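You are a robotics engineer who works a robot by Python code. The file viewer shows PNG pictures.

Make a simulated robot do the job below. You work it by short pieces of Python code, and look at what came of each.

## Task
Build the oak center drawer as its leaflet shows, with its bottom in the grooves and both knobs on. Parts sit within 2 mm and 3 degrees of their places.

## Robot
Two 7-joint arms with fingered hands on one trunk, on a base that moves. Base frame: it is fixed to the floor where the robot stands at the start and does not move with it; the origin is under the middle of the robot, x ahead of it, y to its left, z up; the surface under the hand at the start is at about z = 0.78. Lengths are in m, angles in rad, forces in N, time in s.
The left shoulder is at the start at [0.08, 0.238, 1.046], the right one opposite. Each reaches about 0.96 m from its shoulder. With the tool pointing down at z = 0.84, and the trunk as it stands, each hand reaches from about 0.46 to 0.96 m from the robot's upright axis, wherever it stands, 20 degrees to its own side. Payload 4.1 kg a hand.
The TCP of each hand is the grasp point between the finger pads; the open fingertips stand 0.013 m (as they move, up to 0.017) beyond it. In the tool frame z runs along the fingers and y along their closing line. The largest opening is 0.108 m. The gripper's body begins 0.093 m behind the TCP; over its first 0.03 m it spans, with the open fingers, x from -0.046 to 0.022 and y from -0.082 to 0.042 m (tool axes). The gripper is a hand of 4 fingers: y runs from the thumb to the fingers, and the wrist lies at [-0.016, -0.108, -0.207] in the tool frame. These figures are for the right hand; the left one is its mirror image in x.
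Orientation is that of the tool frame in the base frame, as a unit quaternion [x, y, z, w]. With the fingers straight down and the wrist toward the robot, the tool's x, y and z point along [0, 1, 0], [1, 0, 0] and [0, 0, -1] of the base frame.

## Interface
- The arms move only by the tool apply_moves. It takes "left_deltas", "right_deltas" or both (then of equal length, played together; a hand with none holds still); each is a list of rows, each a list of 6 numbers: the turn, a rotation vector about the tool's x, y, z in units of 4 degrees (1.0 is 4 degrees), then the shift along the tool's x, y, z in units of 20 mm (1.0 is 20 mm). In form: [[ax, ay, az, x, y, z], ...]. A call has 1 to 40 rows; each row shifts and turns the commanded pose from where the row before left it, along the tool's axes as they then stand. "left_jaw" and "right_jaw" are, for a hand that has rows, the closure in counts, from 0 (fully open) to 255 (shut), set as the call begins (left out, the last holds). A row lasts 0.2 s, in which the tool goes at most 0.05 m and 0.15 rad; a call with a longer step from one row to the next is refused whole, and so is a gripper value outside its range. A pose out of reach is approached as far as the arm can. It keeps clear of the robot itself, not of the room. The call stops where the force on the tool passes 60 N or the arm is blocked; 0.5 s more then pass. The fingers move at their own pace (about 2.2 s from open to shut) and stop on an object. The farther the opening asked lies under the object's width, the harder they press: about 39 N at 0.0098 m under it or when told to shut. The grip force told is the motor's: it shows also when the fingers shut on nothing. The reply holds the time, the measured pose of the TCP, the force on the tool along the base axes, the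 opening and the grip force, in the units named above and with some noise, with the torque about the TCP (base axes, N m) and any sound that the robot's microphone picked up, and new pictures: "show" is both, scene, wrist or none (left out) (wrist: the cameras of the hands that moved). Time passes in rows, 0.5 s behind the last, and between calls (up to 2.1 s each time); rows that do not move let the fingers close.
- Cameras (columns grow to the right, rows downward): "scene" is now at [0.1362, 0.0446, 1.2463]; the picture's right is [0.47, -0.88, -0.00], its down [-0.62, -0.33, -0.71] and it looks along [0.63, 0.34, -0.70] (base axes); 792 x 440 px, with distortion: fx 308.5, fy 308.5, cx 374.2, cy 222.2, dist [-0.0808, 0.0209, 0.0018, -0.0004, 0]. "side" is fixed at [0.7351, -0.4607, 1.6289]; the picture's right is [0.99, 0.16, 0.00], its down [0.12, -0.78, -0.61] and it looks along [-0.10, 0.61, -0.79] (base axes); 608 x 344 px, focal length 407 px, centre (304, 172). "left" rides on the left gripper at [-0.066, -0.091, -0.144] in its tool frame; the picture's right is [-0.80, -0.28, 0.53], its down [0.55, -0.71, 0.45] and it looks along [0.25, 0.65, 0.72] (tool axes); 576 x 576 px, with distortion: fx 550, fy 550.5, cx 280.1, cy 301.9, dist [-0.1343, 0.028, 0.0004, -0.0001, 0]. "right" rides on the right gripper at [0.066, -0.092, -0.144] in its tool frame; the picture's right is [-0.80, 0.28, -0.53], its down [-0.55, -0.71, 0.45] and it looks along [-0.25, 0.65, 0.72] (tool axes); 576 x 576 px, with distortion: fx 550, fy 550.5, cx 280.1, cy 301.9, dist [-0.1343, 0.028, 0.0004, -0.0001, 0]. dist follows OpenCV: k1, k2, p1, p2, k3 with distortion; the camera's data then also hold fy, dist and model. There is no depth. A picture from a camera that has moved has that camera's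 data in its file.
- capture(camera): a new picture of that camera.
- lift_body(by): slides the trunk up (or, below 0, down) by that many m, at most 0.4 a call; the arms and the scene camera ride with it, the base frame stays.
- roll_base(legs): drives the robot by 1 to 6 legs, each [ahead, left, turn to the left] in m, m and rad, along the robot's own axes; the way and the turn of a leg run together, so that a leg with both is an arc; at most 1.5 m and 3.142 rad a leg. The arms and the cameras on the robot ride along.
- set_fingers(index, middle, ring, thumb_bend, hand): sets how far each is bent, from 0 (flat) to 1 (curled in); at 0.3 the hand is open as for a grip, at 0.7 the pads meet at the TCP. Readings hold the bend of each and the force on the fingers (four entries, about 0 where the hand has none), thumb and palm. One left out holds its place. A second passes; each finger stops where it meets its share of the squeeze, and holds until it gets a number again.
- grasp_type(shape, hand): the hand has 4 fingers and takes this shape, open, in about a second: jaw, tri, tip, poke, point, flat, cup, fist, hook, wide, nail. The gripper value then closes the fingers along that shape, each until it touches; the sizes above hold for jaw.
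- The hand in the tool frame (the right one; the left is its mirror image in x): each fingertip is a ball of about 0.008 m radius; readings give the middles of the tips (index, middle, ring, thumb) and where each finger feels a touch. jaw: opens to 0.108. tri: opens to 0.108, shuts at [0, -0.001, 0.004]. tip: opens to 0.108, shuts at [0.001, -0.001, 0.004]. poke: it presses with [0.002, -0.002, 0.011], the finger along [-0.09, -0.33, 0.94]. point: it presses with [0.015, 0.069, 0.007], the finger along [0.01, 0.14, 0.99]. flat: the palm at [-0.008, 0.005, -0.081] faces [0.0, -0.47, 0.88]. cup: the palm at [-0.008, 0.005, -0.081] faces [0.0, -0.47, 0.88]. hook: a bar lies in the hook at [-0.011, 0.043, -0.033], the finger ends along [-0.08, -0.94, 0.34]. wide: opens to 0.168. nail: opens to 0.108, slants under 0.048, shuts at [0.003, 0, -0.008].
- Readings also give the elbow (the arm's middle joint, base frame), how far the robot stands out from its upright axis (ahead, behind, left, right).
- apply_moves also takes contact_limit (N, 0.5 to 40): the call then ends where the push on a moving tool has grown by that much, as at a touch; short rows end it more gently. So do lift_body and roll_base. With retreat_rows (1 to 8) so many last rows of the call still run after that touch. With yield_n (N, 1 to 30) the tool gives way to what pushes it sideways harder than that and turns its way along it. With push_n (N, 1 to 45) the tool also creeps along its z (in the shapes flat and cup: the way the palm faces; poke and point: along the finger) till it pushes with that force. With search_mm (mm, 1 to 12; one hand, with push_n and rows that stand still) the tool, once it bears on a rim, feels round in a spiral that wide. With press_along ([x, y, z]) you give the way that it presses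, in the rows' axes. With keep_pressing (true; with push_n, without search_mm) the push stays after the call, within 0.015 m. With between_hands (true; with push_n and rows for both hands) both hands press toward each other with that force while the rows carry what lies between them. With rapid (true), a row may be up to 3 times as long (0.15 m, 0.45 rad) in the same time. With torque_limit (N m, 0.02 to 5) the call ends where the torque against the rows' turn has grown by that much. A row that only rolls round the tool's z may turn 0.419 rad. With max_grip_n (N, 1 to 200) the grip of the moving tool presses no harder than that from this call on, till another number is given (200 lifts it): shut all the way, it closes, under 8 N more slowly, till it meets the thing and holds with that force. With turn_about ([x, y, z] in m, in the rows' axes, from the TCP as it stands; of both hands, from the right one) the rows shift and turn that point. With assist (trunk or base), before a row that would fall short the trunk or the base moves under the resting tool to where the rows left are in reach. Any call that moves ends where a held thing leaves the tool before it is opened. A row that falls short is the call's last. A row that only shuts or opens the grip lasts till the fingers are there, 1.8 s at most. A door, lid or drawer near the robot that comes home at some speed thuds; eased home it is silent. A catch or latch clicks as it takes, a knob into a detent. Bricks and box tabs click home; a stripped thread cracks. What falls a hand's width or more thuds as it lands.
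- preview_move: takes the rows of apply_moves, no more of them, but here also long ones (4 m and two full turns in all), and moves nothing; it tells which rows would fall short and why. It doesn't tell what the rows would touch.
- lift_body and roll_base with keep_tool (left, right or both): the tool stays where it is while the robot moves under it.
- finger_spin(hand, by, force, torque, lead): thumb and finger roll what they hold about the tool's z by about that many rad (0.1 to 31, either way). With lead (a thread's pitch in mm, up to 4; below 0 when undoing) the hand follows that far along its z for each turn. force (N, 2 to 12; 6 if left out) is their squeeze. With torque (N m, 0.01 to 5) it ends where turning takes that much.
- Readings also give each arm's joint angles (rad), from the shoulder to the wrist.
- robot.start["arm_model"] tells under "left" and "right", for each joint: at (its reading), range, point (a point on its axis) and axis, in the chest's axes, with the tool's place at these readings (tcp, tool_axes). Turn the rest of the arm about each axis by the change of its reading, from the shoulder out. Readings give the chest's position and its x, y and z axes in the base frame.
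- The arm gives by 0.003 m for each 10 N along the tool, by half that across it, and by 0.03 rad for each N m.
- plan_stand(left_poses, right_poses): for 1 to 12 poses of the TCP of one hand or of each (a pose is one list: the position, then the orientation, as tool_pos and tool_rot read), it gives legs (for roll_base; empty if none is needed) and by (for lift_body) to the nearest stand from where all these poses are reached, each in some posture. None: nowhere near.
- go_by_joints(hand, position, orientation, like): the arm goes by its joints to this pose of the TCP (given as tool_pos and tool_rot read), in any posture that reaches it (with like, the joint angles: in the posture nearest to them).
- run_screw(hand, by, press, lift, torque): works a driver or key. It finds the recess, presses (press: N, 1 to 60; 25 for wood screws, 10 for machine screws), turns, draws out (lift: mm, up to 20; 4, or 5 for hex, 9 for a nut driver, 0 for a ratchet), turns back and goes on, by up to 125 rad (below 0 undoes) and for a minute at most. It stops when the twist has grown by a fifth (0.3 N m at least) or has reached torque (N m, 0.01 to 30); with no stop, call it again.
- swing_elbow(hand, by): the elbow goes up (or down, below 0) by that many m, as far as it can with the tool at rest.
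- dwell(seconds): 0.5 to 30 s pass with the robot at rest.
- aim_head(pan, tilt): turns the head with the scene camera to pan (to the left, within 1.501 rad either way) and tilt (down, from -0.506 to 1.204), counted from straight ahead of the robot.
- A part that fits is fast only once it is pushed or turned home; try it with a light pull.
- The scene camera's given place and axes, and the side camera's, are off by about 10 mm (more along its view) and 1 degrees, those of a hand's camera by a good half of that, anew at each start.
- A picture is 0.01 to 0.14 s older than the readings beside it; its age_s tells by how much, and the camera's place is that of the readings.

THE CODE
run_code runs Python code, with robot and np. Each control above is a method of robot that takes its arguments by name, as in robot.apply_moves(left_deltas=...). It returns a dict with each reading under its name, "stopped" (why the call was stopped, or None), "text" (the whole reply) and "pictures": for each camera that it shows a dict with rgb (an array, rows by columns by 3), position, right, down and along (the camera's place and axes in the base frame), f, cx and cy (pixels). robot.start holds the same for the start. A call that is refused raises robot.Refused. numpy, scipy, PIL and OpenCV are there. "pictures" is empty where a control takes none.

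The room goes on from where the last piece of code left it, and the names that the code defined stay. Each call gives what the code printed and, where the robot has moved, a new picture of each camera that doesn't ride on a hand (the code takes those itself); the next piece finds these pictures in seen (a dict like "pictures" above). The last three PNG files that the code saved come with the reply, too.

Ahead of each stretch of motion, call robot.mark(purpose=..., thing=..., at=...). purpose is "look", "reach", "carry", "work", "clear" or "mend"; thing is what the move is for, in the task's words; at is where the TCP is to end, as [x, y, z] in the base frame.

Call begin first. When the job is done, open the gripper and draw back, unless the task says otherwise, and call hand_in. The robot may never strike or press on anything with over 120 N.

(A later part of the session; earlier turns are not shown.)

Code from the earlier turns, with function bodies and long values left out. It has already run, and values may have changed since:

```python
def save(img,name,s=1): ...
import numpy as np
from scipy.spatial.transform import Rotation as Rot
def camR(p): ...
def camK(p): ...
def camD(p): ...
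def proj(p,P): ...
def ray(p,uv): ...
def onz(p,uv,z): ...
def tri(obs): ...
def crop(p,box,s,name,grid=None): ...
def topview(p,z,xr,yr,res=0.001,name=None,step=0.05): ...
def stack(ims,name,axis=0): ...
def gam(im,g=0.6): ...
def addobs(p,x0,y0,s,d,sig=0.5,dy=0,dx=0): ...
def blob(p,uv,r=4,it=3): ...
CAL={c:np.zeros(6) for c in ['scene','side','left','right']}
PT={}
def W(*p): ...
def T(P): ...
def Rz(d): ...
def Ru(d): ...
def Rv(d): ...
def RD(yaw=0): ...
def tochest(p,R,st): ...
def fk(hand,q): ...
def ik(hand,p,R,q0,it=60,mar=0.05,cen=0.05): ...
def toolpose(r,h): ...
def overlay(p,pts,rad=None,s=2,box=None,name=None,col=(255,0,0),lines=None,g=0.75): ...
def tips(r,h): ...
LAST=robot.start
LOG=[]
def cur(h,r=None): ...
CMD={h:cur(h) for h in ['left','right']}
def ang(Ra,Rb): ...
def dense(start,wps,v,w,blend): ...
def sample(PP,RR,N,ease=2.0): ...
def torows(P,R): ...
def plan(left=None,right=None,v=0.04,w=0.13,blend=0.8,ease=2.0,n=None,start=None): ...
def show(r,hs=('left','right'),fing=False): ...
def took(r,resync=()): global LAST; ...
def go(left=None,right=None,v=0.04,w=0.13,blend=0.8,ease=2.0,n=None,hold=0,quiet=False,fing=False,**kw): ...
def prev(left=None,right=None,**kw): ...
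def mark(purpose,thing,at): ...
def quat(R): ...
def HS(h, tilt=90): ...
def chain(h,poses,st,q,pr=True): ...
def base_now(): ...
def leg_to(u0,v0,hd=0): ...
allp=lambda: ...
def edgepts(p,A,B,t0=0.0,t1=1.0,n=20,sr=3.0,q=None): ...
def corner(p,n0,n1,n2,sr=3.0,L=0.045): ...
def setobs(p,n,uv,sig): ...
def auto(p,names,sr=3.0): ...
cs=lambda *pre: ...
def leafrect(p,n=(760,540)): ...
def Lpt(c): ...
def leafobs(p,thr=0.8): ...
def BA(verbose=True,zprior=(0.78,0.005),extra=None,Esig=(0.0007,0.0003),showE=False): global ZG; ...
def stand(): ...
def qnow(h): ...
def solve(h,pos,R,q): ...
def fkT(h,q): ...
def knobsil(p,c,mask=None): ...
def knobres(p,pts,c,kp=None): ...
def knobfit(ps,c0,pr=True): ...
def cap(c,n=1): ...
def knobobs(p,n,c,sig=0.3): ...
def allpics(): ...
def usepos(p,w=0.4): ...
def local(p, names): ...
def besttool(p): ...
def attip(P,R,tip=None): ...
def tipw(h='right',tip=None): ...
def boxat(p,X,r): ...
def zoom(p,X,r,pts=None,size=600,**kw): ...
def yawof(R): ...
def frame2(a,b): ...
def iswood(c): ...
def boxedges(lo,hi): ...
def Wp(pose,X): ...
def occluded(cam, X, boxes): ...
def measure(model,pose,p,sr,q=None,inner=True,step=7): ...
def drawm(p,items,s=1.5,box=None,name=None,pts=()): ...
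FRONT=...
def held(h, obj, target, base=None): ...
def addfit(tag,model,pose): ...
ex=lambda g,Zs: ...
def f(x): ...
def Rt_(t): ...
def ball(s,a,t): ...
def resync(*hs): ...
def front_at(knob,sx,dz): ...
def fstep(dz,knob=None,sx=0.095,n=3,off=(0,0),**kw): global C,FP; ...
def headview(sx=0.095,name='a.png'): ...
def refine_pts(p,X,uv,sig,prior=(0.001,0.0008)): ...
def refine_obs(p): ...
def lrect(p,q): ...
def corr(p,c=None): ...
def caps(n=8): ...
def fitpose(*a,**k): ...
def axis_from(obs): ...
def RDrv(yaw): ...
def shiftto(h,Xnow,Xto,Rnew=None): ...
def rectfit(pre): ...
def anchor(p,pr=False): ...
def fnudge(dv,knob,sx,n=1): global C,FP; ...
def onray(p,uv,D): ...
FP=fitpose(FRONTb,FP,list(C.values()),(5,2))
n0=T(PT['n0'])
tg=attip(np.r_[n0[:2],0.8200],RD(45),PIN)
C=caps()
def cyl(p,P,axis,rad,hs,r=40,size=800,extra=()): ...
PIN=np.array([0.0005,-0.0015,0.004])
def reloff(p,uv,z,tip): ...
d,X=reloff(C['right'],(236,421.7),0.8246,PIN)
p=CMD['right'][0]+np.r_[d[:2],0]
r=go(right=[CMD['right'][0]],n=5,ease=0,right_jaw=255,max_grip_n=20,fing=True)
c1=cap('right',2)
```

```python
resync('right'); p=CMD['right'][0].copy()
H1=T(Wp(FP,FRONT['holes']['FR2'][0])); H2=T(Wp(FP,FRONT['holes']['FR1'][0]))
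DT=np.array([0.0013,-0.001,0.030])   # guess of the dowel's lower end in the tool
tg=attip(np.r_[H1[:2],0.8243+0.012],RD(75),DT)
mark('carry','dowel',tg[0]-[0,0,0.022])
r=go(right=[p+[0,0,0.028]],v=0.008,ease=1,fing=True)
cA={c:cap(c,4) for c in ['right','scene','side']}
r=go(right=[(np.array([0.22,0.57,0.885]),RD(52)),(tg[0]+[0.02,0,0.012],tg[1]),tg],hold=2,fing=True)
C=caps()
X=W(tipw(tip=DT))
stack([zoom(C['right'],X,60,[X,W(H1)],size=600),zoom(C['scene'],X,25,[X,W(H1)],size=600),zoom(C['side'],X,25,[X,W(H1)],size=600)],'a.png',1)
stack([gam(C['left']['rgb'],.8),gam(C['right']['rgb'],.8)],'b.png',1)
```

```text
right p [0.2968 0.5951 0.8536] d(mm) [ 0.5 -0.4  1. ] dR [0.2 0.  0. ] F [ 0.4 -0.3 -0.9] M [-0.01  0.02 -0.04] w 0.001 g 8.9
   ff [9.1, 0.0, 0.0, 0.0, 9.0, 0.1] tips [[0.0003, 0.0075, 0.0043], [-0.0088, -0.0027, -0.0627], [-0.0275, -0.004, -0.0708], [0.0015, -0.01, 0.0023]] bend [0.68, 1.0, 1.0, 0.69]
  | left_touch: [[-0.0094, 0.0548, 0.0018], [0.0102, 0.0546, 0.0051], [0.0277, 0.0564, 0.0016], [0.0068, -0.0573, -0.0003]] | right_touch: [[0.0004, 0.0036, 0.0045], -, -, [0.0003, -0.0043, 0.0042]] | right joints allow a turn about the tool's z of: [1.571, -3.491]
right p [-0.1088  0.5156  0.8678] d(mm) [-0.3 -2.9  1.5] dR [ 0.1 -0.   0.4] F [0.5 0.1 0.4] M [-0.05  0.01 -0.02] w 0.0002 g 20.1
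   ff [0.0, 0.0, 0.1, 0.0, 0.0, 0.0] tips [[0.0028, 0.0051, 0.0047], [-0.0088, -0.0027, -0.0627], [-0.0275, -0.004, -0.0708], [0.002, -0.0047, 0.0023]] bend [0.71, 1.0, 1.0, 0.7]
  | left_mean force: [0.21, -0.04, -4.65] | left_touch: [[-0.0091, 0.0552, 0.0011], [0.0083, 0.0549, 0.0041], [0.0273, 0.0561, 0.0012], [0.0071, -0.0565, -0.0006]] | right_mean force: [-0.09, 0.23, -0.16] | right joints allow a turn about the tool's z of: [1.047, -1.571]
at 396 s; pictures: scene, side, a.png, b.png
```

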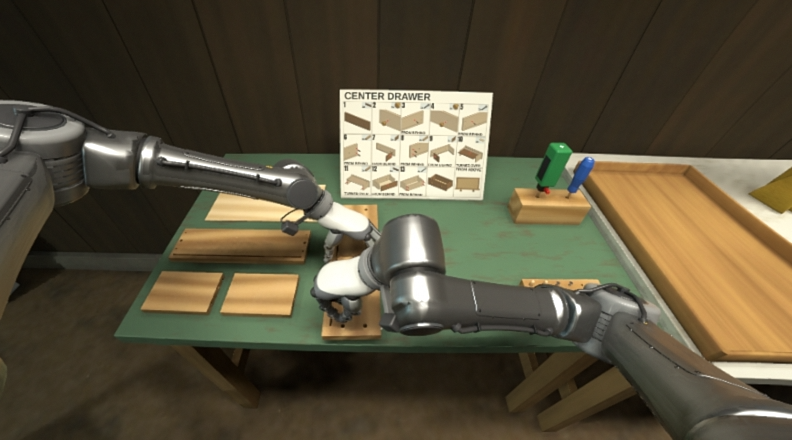

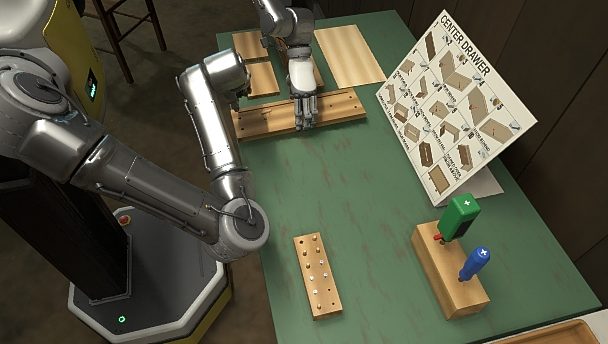

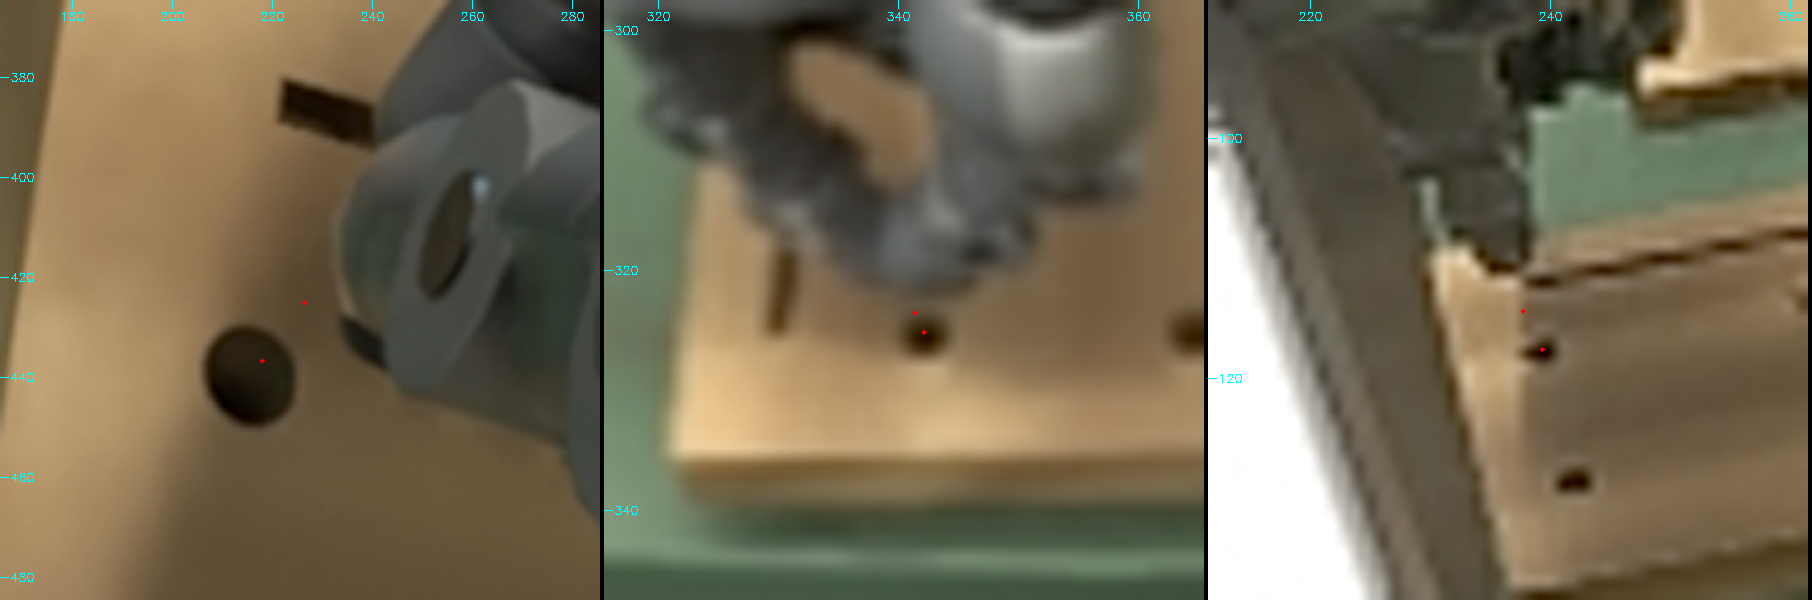

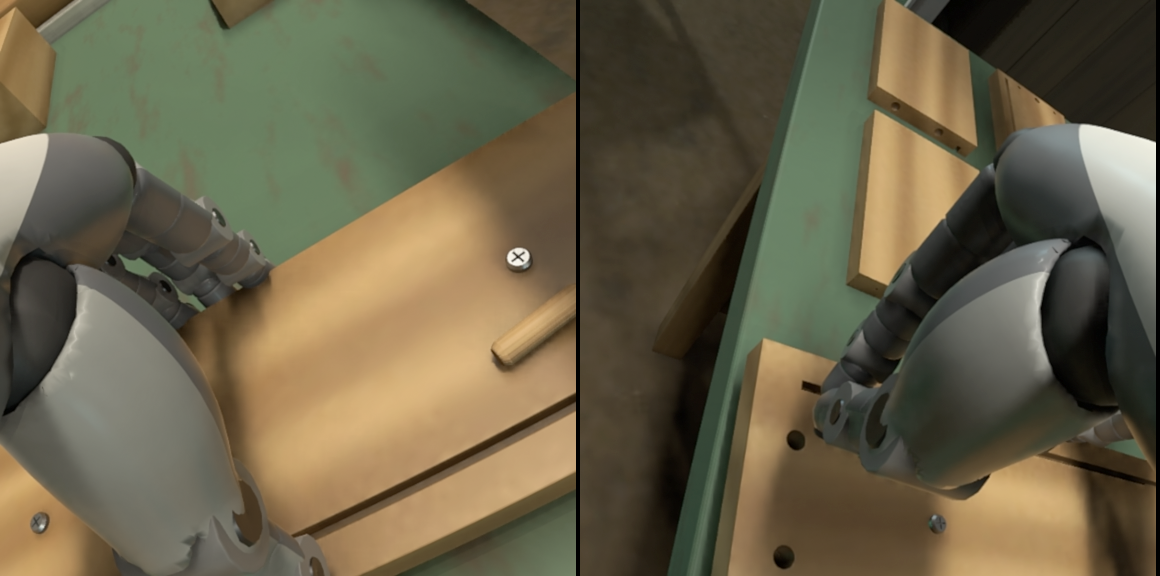

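```python
for l in LOG[-4:]: print(l['t'],l['right_grip_width'],l['right_grasp_force'],l['right_finger forces'],l.get('right_touch'),l['stopped'],l['text'].split('\n')[-2:])
X=W(np.array([0.2968,0.594,0.835]))
stack([zoom(cA['right'],X,70,[],size=700),zoom(cA['scene'],X,25,[],size=600),zoom(cA['side'],X,25,[],size=600)],'a.png',1)
stack([gam(crop(C['left'],(456,230,576,400),5,None,20),.8),gam(crop(C['side'],(225,80,305,160),10,None,20),.8)],'b.png',1)
```

```text
388.5 0.0263 0.0 [0.3, 0.1, 0.0, 0.0, 1.0, 0.0] [[-0.0009, 0.0207, 0.0131], None, None, [-0.0016, -0.0249, 0.0136]] stopped in row 4 (right hand): the force on the tool changed by as much as was asked; the commanded pose now lies on the row's line, as far along as the tool got ['head pan, tilt: [0.002, 0.801]', "stopped in row 4 (right hand): the force on the tool changed by as much as was asked; the commanded pose now lies on the row's line, as far along as the tool got"]
390.1 0.0015 20.3 [11.6, 0.0, 0.0, 0.1, 11.5, 0.0] [[0.0007, 0.0039, 0.005], None, None, [0.0019, -0.0059, 0.0046]] None ['chest axes: [[0.9181, 0.3964, -0.0039], [-0.3964, 0.9181, 0.0009], [0.004, 0.0007, 1.0]]', 'head pan, tilt: [0.002, 0.801]']
392.1 0.001 8.9 [9.1, 0.0, 0.0, 0.0, 9.0, 0.1] [[0.0004, 0.0036, 0.0045], None, None, [0.0003, -0.0043, 0.0042]] None ['chest axes: [[0.918, 0.3964, -0.0041], [-0.3964, 0.9181, 0.0011], [0.0042, 0.0006, 1.0]]', 'head pan, tilt: [0.002, 0.801]']
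396.4 0.0002 20.1 [0.0, 0.0, 0.1, 0.0, 0.0, 0.0] None None ['chest axes: [[0.918, 0.3964, -0.0046], [-0.3964, 0.9181, -0.0003], [0.0041, 0.0021, 1.0]]', 'head pan, tilt: [0.002, 0.801]']
at 396 s; pictures: a.png, b.png
```

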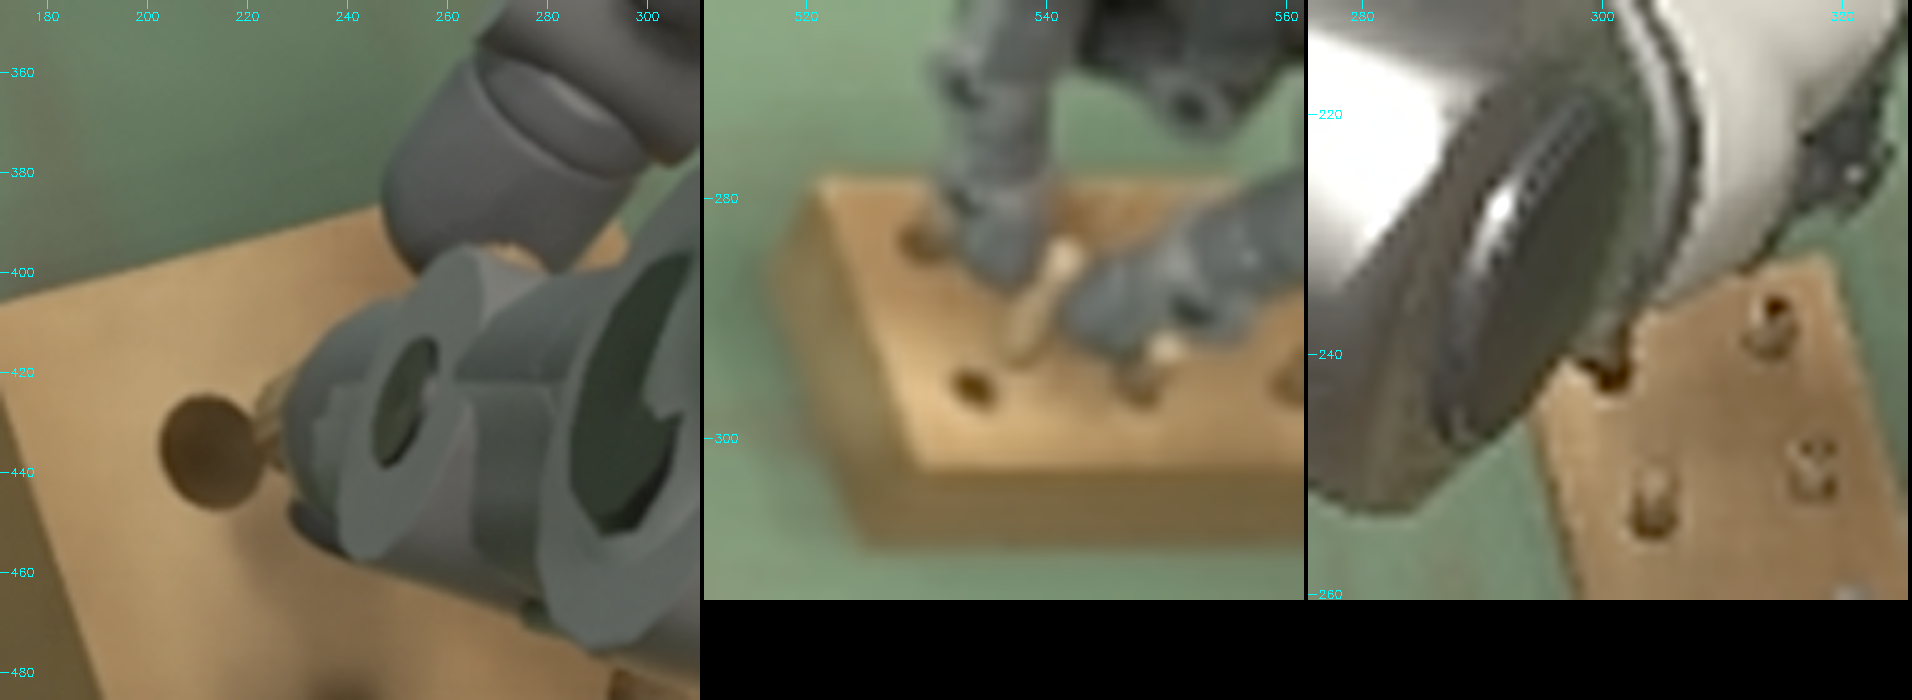

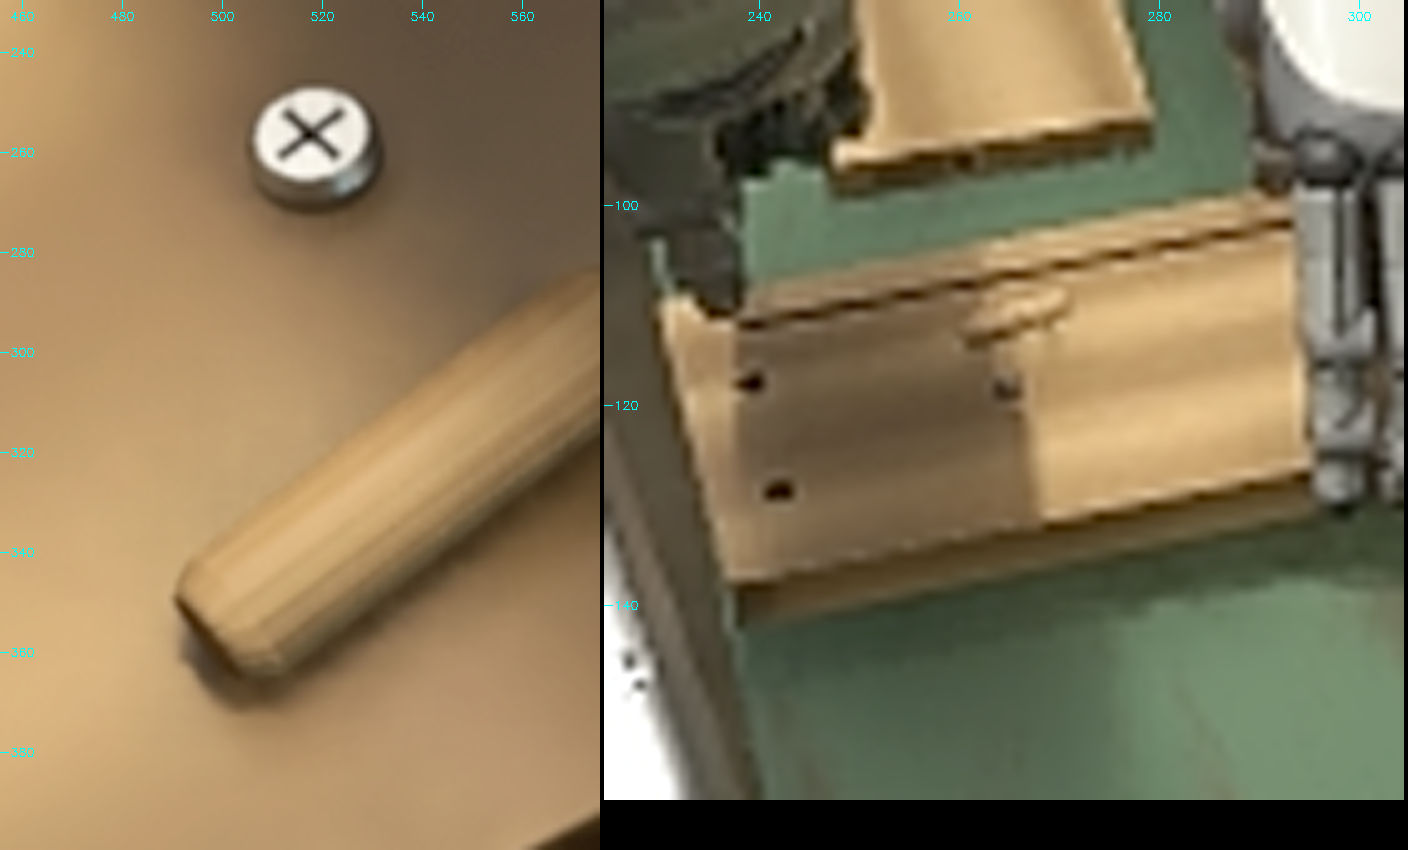

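```python
FP=fitpose(FRONT,FP,list(C.values()),(5,2))
q=corr(C['left']); zb=T(Wp(FP,(0.09,-0.02,0)))[2]; print('zb',zb)
a=T(onz(q,(499.5,354.5),zb+0.004)[0]); b=T(onz(q,(574,299),zb+0.004)[0]); print('far end',a,'axis pt',b)
qs=corr(C['side']); e1=T(onz(qs,(260.6,112.3),zb+0.004)[0]); e2=T(onz(qs,(271,109.2),zb+0.004)[0]); print(e1,e2,np.linalg.norm(e1-e2))
# dowel as held after the lift
Xb,res=tri([(corr(cA['right']),(229,428)),(corr(cA['scene']),(537.7,292.6))]); Xt,res2=tri([(corr(cA['right']),(269,403)),(corr(cA['scene']),(541.6,285))])
tp,tR=besttool(cA['right']); print('held',tR.T@(T(Xb)-tp),res,tR.T@(T(Xt)-tp),res2)
print('L cam',T(C['left']['position']))
dv=(b-a)/np.linalg.norm(b-a); print(dv,np.degrees(np.arctan2(dv[1],dv[0])))
stack([cyl(C['left'],a,dv,0.004,[0.001,0.015,0.029],r=60,size=720),cyl(C['side'],a,dv,0.004,[0.0,0.030],r=15,size=720)],'a.png',1)
stack([gam(crop(C['right'],(250,0,500,250),3,None,20),.8)],'b.png',1)
```

```text
fit [-0.0912  0.6801  0.8245] rot [  0.45  -0.44 -88.3 ] sd [0.27 0.24 0.26] [0.06 0.13 0.04]
    left 40 edge mad 0.08 holes [[0.1, 2.5]] cam [ 0.2 -0.1  0.1]
    right 81 edge mad 0.14 holes [[0.2, -0.2], [0.2, 0.1]] cam [-1.2  0.3 -0. ]
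    scene 31 edge mad 0.17 holes [[-0.4, -0.1], [0.3, 0.1], [-0.1, 1.2]] cam [-0. -0.  0.]
    side 41 edge mad 0.07 holes [[-0.0, 0.4], [1.0, -0.7], [0.1, -0.2], [0.2, -0.1], [0.1, 0.3], [0.1, 0.2]] cam [ 0.1  0.1 -0. ]
zb 0.8242700874245398
far end [-0.1144  0.6052  0.8283] axis pt [-0.1099  0.58    0.8283]
[-0.1114  0.5773  0.8283] [-0.1167  0.6078  0.8283] 0.03095739425493469
held [ 0.0012 -0.0037  0.0247] [array([-1. ,  0.4]), array([-0. , -0.2])] [ 0.0002 -0.0015 -0.0004] [array([-0.6,  0.2]), array([ 0. , -0.1])]
L cam [-0.1874  0.6185  0.9704]
[ 0.178 -0.984  0.   ] -79.74859794823236
at 396 s; pictures: a.png, b.png
```

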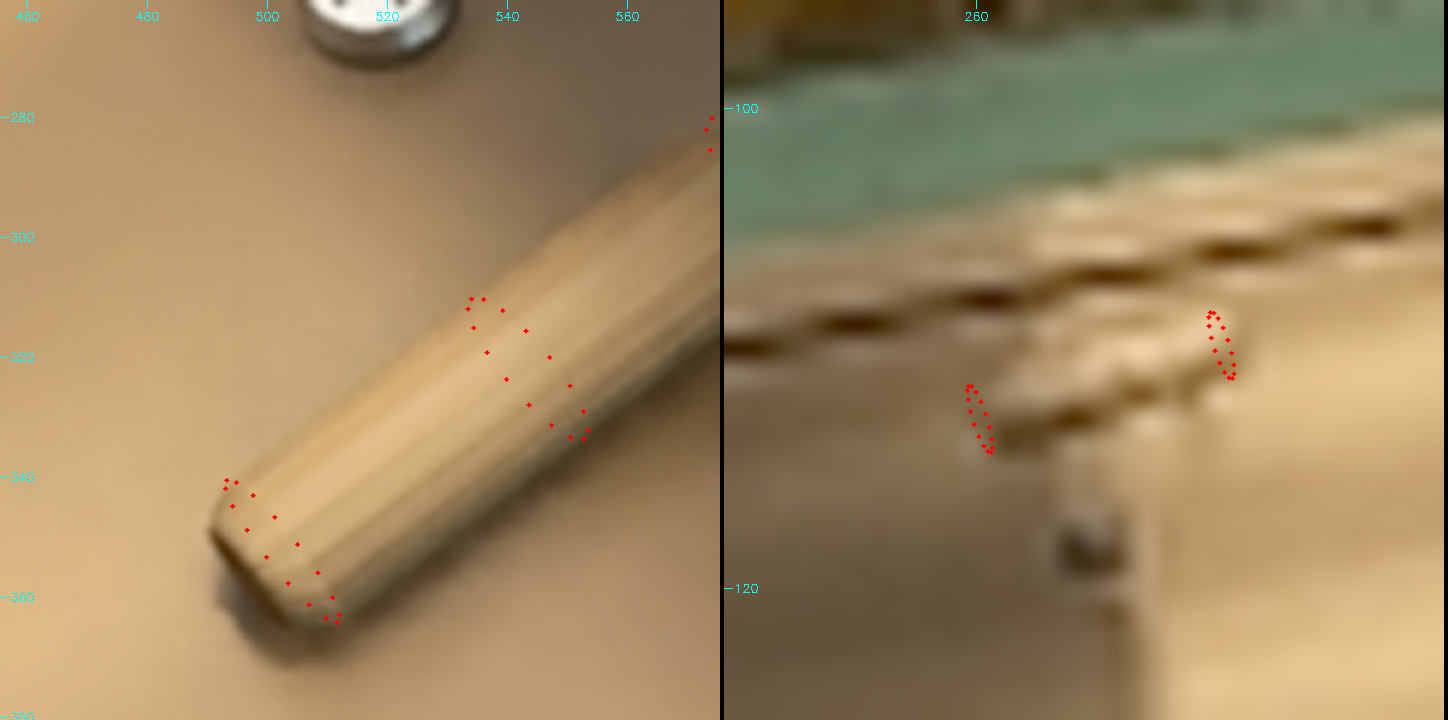

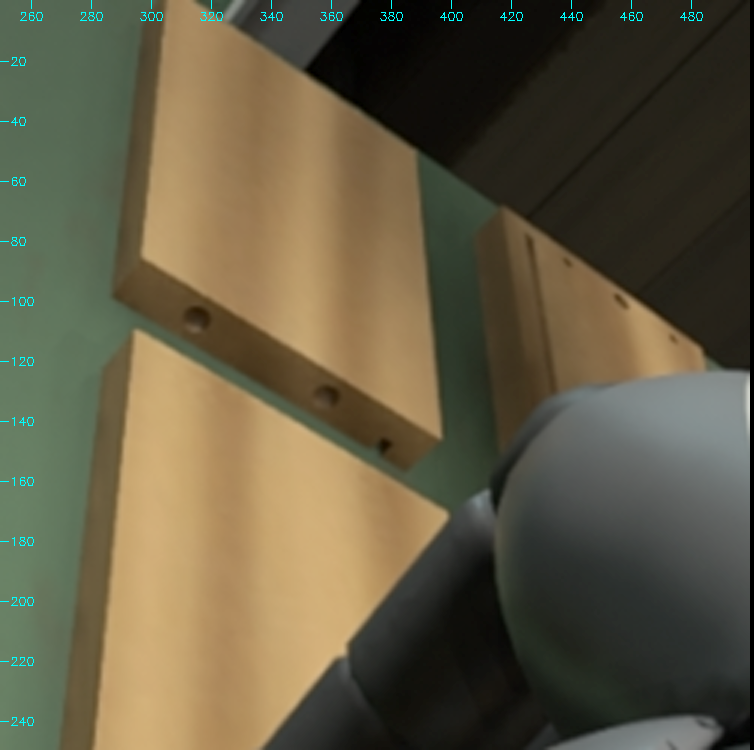

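```python
DM=a+dv*0.015; PP_=a+dv*0.018
NAIL=np.array([0.003,0,-0.008])
tg=attip(PP_,RD(100.3),np.array([0.002,0,-0.004]))
print(tg[0])
r=prev(right=[(tg[0]+[0,-0.01,0.03],tg[1]),tg])
H2=T(Wp(FP,FRONT['holes']['FR1'][0])); H1=T(Wp(FP,FRONT['holes']['FR2'][0])); print(H1,H2)
for yw in (0,-15,15):
    Rh=Rz(yw)@HS('right')
    th=attip(H2+[0,0,0.004],Rh,np.array([-0.016,0,-0.004]))
    r=prev(right=[(tg[0]+[0,-0.01,0.03],tg[1]),tg,tg[0]+[0,-0.01,0.04],(th[0]+[0.02,0,0.04],Rh),th])
    chain('right',[('now',)+CMD['right'],('pick',)+tg,('hs',)+th],stand(),qnow('right'))
```

```text
[-0.1116  0.5894  0.8243]
7 rows: every row is in reach
right fingertips at the last pose, as now bent (base frame): [[0.488, 0.337, 0.821], [0.502, 0.338, 0.889], [0.518, 0.346, 0.896], [0.494, 0.33, 0.823]]
[-0.1079  0.517   0.8243] [-0.0649  0.5183  0.8247]
26 rows: every row is in reach
right fingertips at the last pose, as now bent (base frame): [[0.448, 0.273, 0.848], [0.469, 0.208, 0.836], [0.47, 0.201, 0.818], [0.44, 0.267, 0.847]]
  now          [ 0.76  0.51 -1.11  2.32  0.75 -1.33  0.39] err 0.0000 0.0000 elbow [0.32 0.46 0.96]
  pick         [ 0.99  0.57 -1.2   1.97  1.29 -1.01 -0.28] err 0.0000 0.0000 elbow [0.32 0.51 1.03]
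  hs           [-0.2   0.38 -0.64  2.19  1.   -0.32  0.79] err 0.0000 0.0000 elbow [0.32 0.12 0.83]
27 rows: every row is in reach
right fingertips at the last pose, as now bent (base frame): [[0.45, 0.272, 0.848], [0.454, 0.204, 0.836], [0.453, 0.197, 0.818], [0.441, 0.268, 0.847]]
  now          [ 0.76  0.51 -1.11  2.32  0.75 -1.33  0.39] err 0.0000 0.0000 elbow [0.32 0.46 0.96]
  pick         [ 0.99  0.57 -1.2   1.97  1.29 -1.01 -0.28] err 0.0000 0.0000 elbow [0.32 0.51 1.03]
  hs           [-0.43  0.1  -0.58  2.21  0.7  -0.33  0.78] err 0.0000 0.0000 elbow [0.21 0.03 0.83]
25 rows: every row is in reach
right fingertips at the last pose, as now bent (base frame): [[0.446, 0.273, 0.848], [0.483, 0.215, 0.836], [0.486, 0.209, 0.818], [0.439, 0.265, 0.847]]
  now          [ 0.76  0.51 -1.11  2.32  0.75 -1.33  0.39] err 0.0000 0.0000 elbow [0.32 0.46 0.96]
  pick         [ 0.99  0.57 -1.2   1.97  1.29 -1.01 -0.28] err 0.0000 0.0000 elbow [0.32 0.51 1.03]
  hs           [ 0.09  0.65 -0.76  2.12  1.67 -0.28  0.44] err 0.0000 0.0000 elbow [0.41 0.23 0.88]
at 396 s; pictures: scene, side
```

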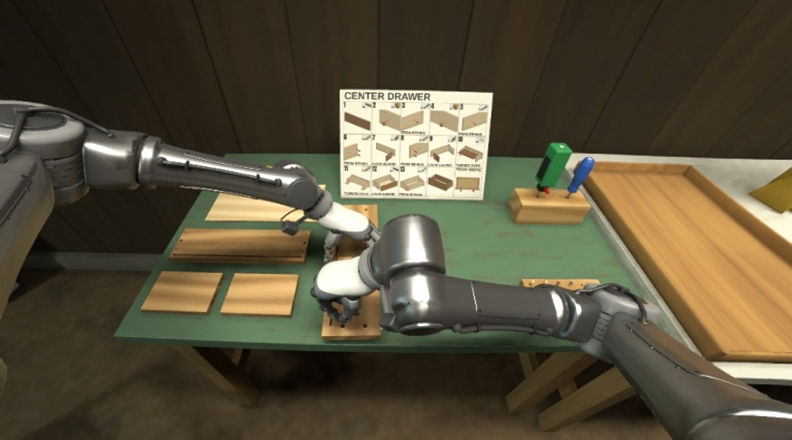

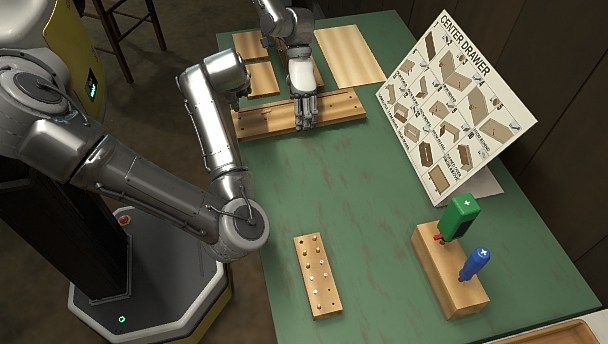

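```python
def tiltR(yaw,t): return RD(yaw)@Rot.from_rotvec([0,np.radians(t),0]).as_matrix()
RN=tiltR(100.3,-8); print(RN[:,2],RN[:,0])
assert RN[1,2]>0
tg=attip(PP_,RN,np.array([0.002,0,-0.004]))
mark('mend','dowel',tg[0])
took(robot.grasp_type(shape='nail',hand='right'))
p=CMD['right'][0]
r=go(right=[p+[0,0.005,0]],n=4,ease=0,right_jaw=212,max_grip_n=5,quiet=True)
r=go(right=[(tg[0]+[0,-0.004,0.024],RN)],v=0.015,w=0.08,hold=2,contact_limit=5,fing=True)
C=caps()
X=W(PP_); tp_=list(tips(r,'right')[[0,3]])
stack([zoom(C['right'],X,70,[X]+tp_,size=700),overlay(C['left'],[X]+tp_,s=1.2)],'a.png',1)
```

```text
[-0.0249  0.1369 -0.9903] [ 0.1771 -0.9743 -0.1392]
right p [-0.1117  0.5817  0.8499] d(mm) [-0.  -4.3  1.3] dR [0.3 0.1 0.4] F [-0.2 -0.7 -0.7] M [-0.04  0.01 -0.01] w 0.02 g 0.0
   ff [0.1, 0.1, 0.0, 0.0, 0.0, 0.0] tips [[0.0022, 0.0173, -0.0073], [-0.0092, -0.0048, -0.0514], [-0.0273, -0.0075, -0.0587], [0.0013, -0.0171, -0.0092]] bend [0.71, 0.93, 0.95, 0.31]
  | left_mean force: [-0.05, 0.23, -4.69] | left_touch: [[-0.0085, 0.0556, 0.0019], [0.0097, 0.055, 0.0045], [0.027, 0.0557, 0.0015], [0.0069, -0.0579, 0.0004]] | right_mean force: [-0.22, 0.07, 0.0] | right joints allow a turn about the tool's z of: [2.094, -1.222]
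at 402 s; pictures: scene, side, a.png
```

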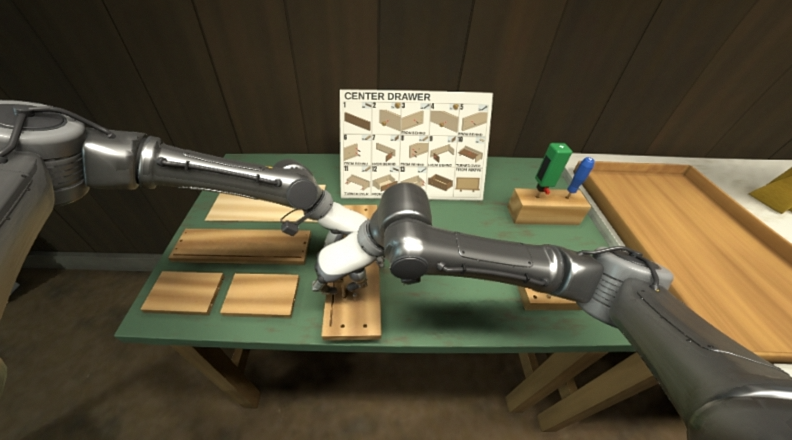

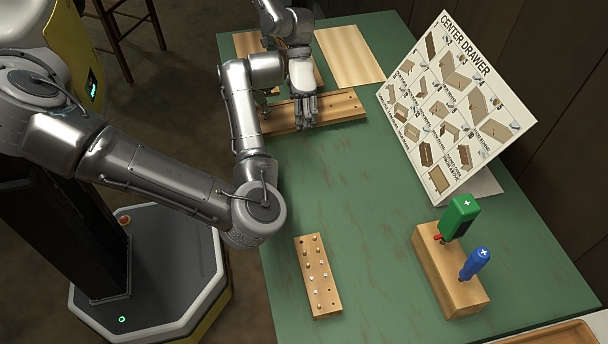

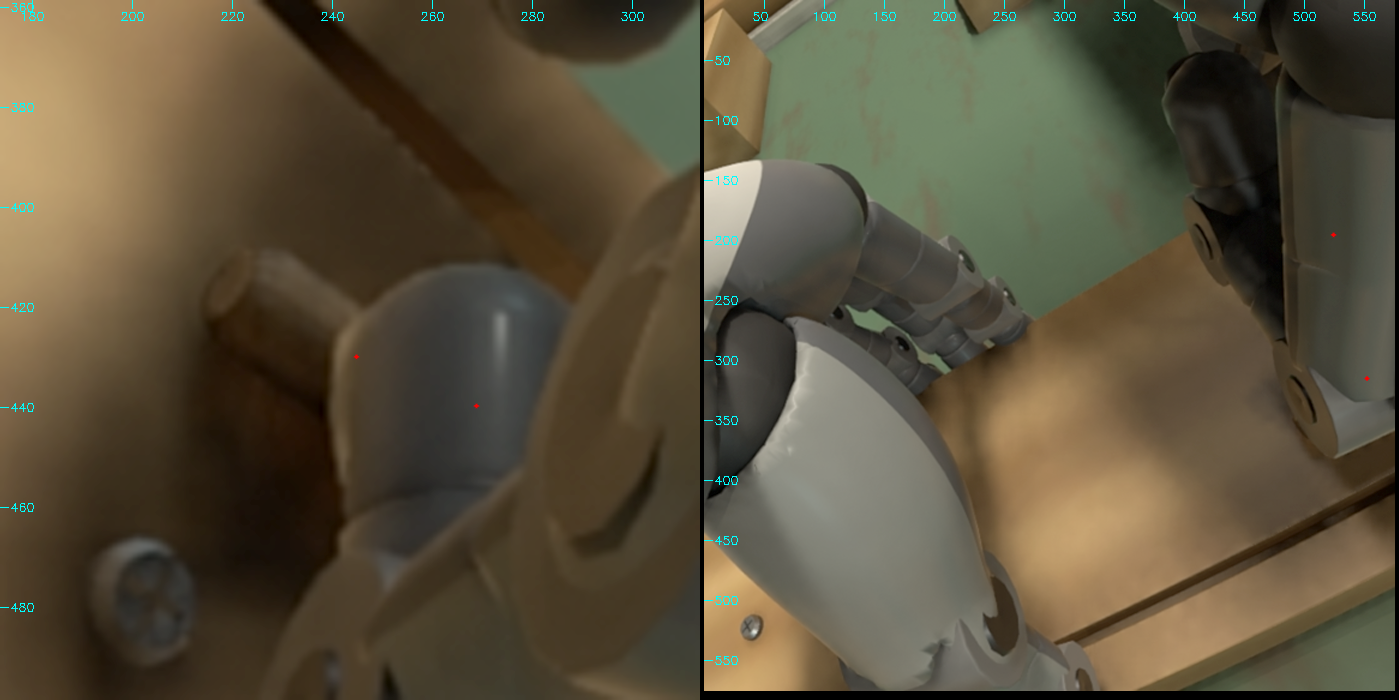

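```python
NP=np.array([0.0018,0.0,-0.004])
q=corr(C['right'],CAL['right']); ne=T(onz(q,(219.5,415.5),0.8283)[0]); print('near end',ne,a+dv*0.03)
tp,tR=besttool(C['right']); want=ne-dv*0.012+tR[:,1]*0.0006
d=want-(tp+tR@NP); print(d)
p=CMD['right'][0]+d
r=go(right=[p+[0,0,0.012],p+[0,0,-0.003]],v=0.006,ease=1,right_jaw=222,contact_limit=3,fing=True)
c1=cap('right',2)
stack([zoom(c1,W(PP_),70,[W(ne),W(PP_)],size=700)],'a.png',1)
```

```text
near end [-0.1085  0.5784  0.8283] [-0.1091  0.5757  0.8283]
[ 0.0007  0.0105 -0.0251]
STOPPED: stopped in row 7 (right hand): the force on the tool changed by as much as was asked; the commanded pose now lies on the row's line, as far along as the tool got
right p [-0.1115  0.5919  0.8257] d(mm) [-0.5 -4.5  5.2] dR [0.3 0.1 0.4] F [-0.5 -1.2  2.2] M [-0.01  0.01 -0.01] w 0.0136 g 0.1
   ff [2.1, 0.0, 0.1, 0.0, 0.1, 0.0] tips [[0.0023, 0.0151, -0.0067], [-0.0092, -0.0048, -0.0514], [-0.027, -0.0079, -0.0597], [0.001, -0.0151, -0.0096]] bend [0.72, 0.93, 0.95, 0.3]
  | left_touch: [[-0.0096, 0.0554, 0.0017], [0.0102, 0.0541, 0.0049], [0.0283, 0.0565, 0.0012], [0.007, -0.0573, -0.0007]] | right_touch: [[0.0061, 0.0126, 0.0013], -, -, -] | right joints allow a turn about the tool's z of: [2.094, -1.222] | stopped in row 7 (right hand): the force on the tool changed by as much as was asked; the commanded pose now lies on the row's line, as far along as the tool got
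at 404 s; pictures: scene, side, a.png
```

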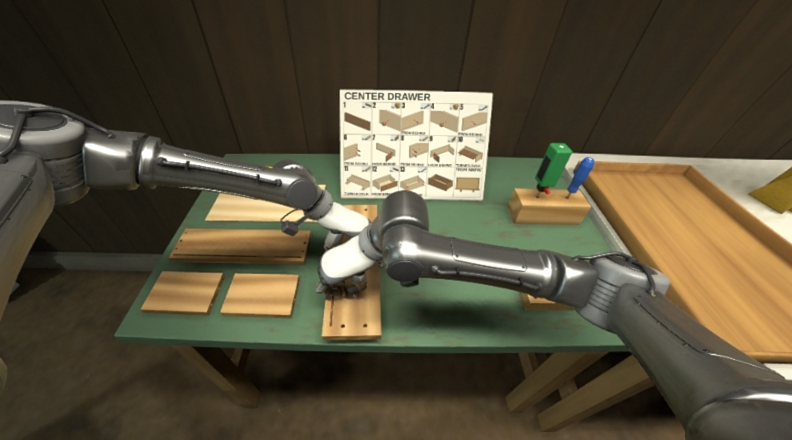

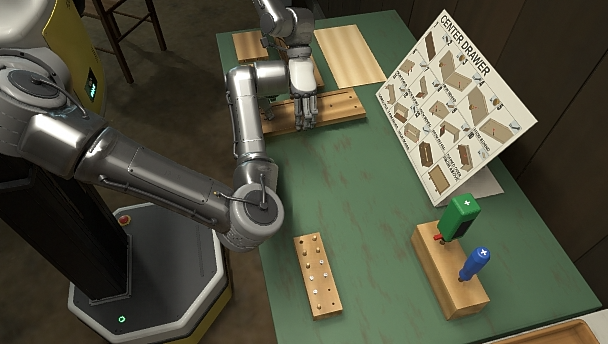

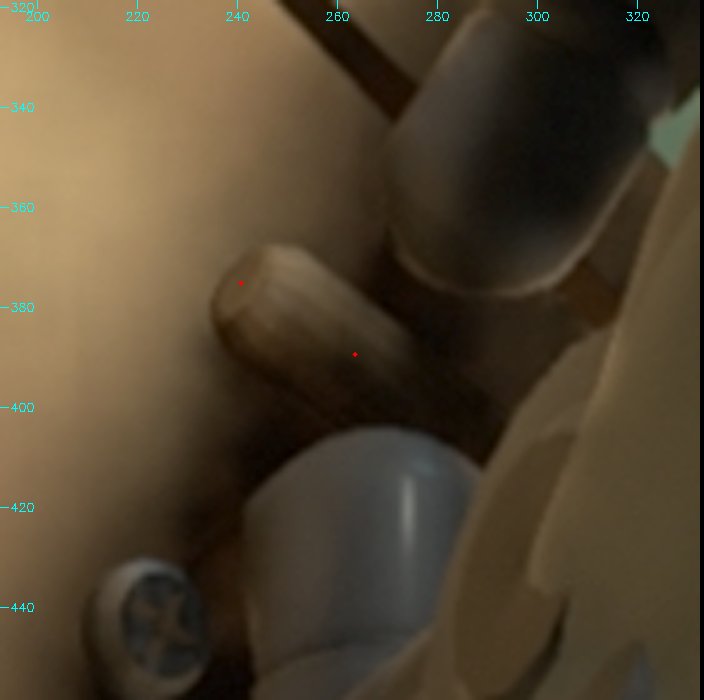

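```python
CMD['right']=(CMD['right'][0],RN)
r=go(right=[CMD['right'][0]],n=6,ease=0,right_jaw=255,max_grip_n=5,push_n=3,fing=True)
c0=cap('right',1)
r=go(right=[CMD['right'][0]+[0,0,0.024]],n=3,ease=0,hold=1,fing=True)
c1=cap('right',2)
stack([gam(crop(c0,(190,310,340,460),4,None,20),.6),gam(crop(c1,(190,310,340,460),4,None,20),.6)],'a.png',1)
```

```text
right p [-0.1114  0.5923  0.8261] d(mm) [0.2 0.4 0.4] dR [0.3 0.2 0.3] F [-0.6 -0.1  3.1] M [-0.04  0.02 -0.02] w 0.0 g 5.2
   ff [7.1, 0.1, 0.0, 0.0, 5.2, 0.0] tips [[0.0032, 0.0079, -0.0076], [-0.0087, -0.0026, -0.0608], [-0.027, -0.0054, -0.0685], [0.0024, -0.0095, -0.0073]] bend [0.73, 0.99, 1.0, 0.28]
  | left_mean force: [0.22, -0.15, -4.82] | left_touch: [[-0.0092, 0.0548, 0.0014], [0.0093, 0.0553, 0.005], [0.0264, 0.0565, 0.0022], [0.007, -0.0567, 0.0002]] | right_mean force: [-0.3, 0.55, 2.92] | right_touch: [[0.0023, 0.0045, -0.0008], -, -, [-0.0008, -0.0039, -0.0018]] | right joints allow a turn about the tool's z of: [2.094, -1.222]
right p [-0.1121  0.5934  0.8476] d(mm) [-0.7  1.1 -2.5] dR [-0.  -0.1 -0. ] F [ 0.4  0.2 -0.7] M [ 0.03 -0.01  0.  ] w 0.0 g 4.9
   ff [4.8, 0.0, 0.1, 0.0, 4.8, 0.1] tips [[0.0032, 0.0079, -0.0076], [-0.0087, -0.0026, -0.0608], [-0.027, -0.0054, -0.0685], [0.0024, -0.0095, -0.0073]] bend [0.73, 1.0, 1.0, 0.28]
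  | left_touch: [[-0.0093, 0.0549, 0.0023], [0.0088, 0.0551, 0.0056], [0.0272, 0.0557, 0.0004], [0.0069, -0.057, -0.0002]] | right_touch: [[-0.0016, 0.0036, -0.0009], -, -, [-0.002, -0.003, -0.0018]] | right joints allow a turn about the tool's z of: [2.094, -1.047]
at 408 s; pictures: scene, side, a.png
```

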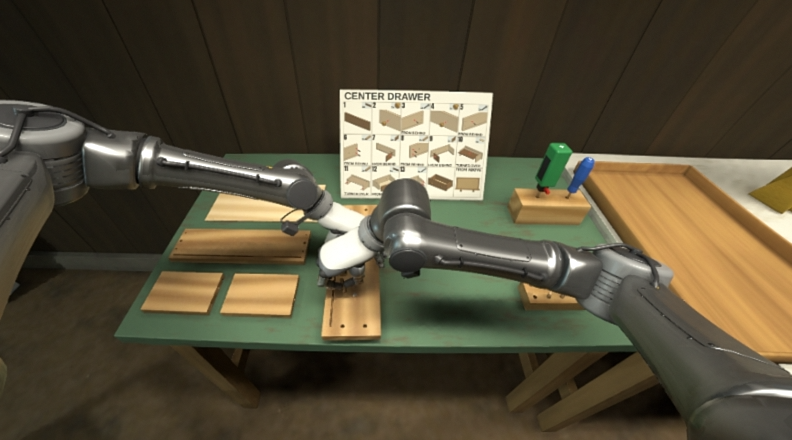

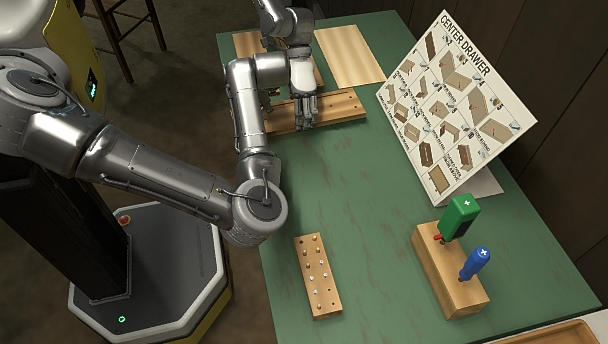

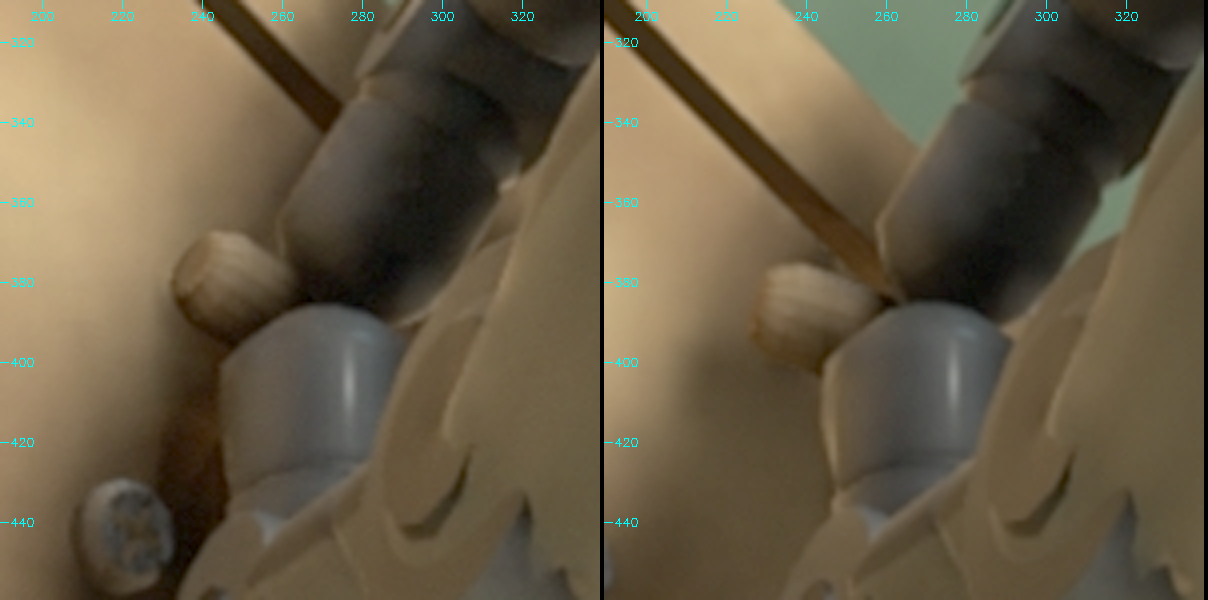

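```python
C=caps(4); r=took(robot.dwell(seconds=0.5)) if False else LAST
X=W(tipw(tip=np.array([0,0,-0.001])))
stack([zoom(C['right'],X,50,[X],size=600,g=0.6),zoom(C['scene'],X,20,[X],size=600),zoom(C['left'],X,60,[X],size=600,g=0.6)],'a.png',1)
stack([zoom(C['side'],X,25,[X],size=600),gam(C['left']['rgb'],.7)],'b.png',1)
```

```text
at 408 s; pictures: a.png, b.png
```

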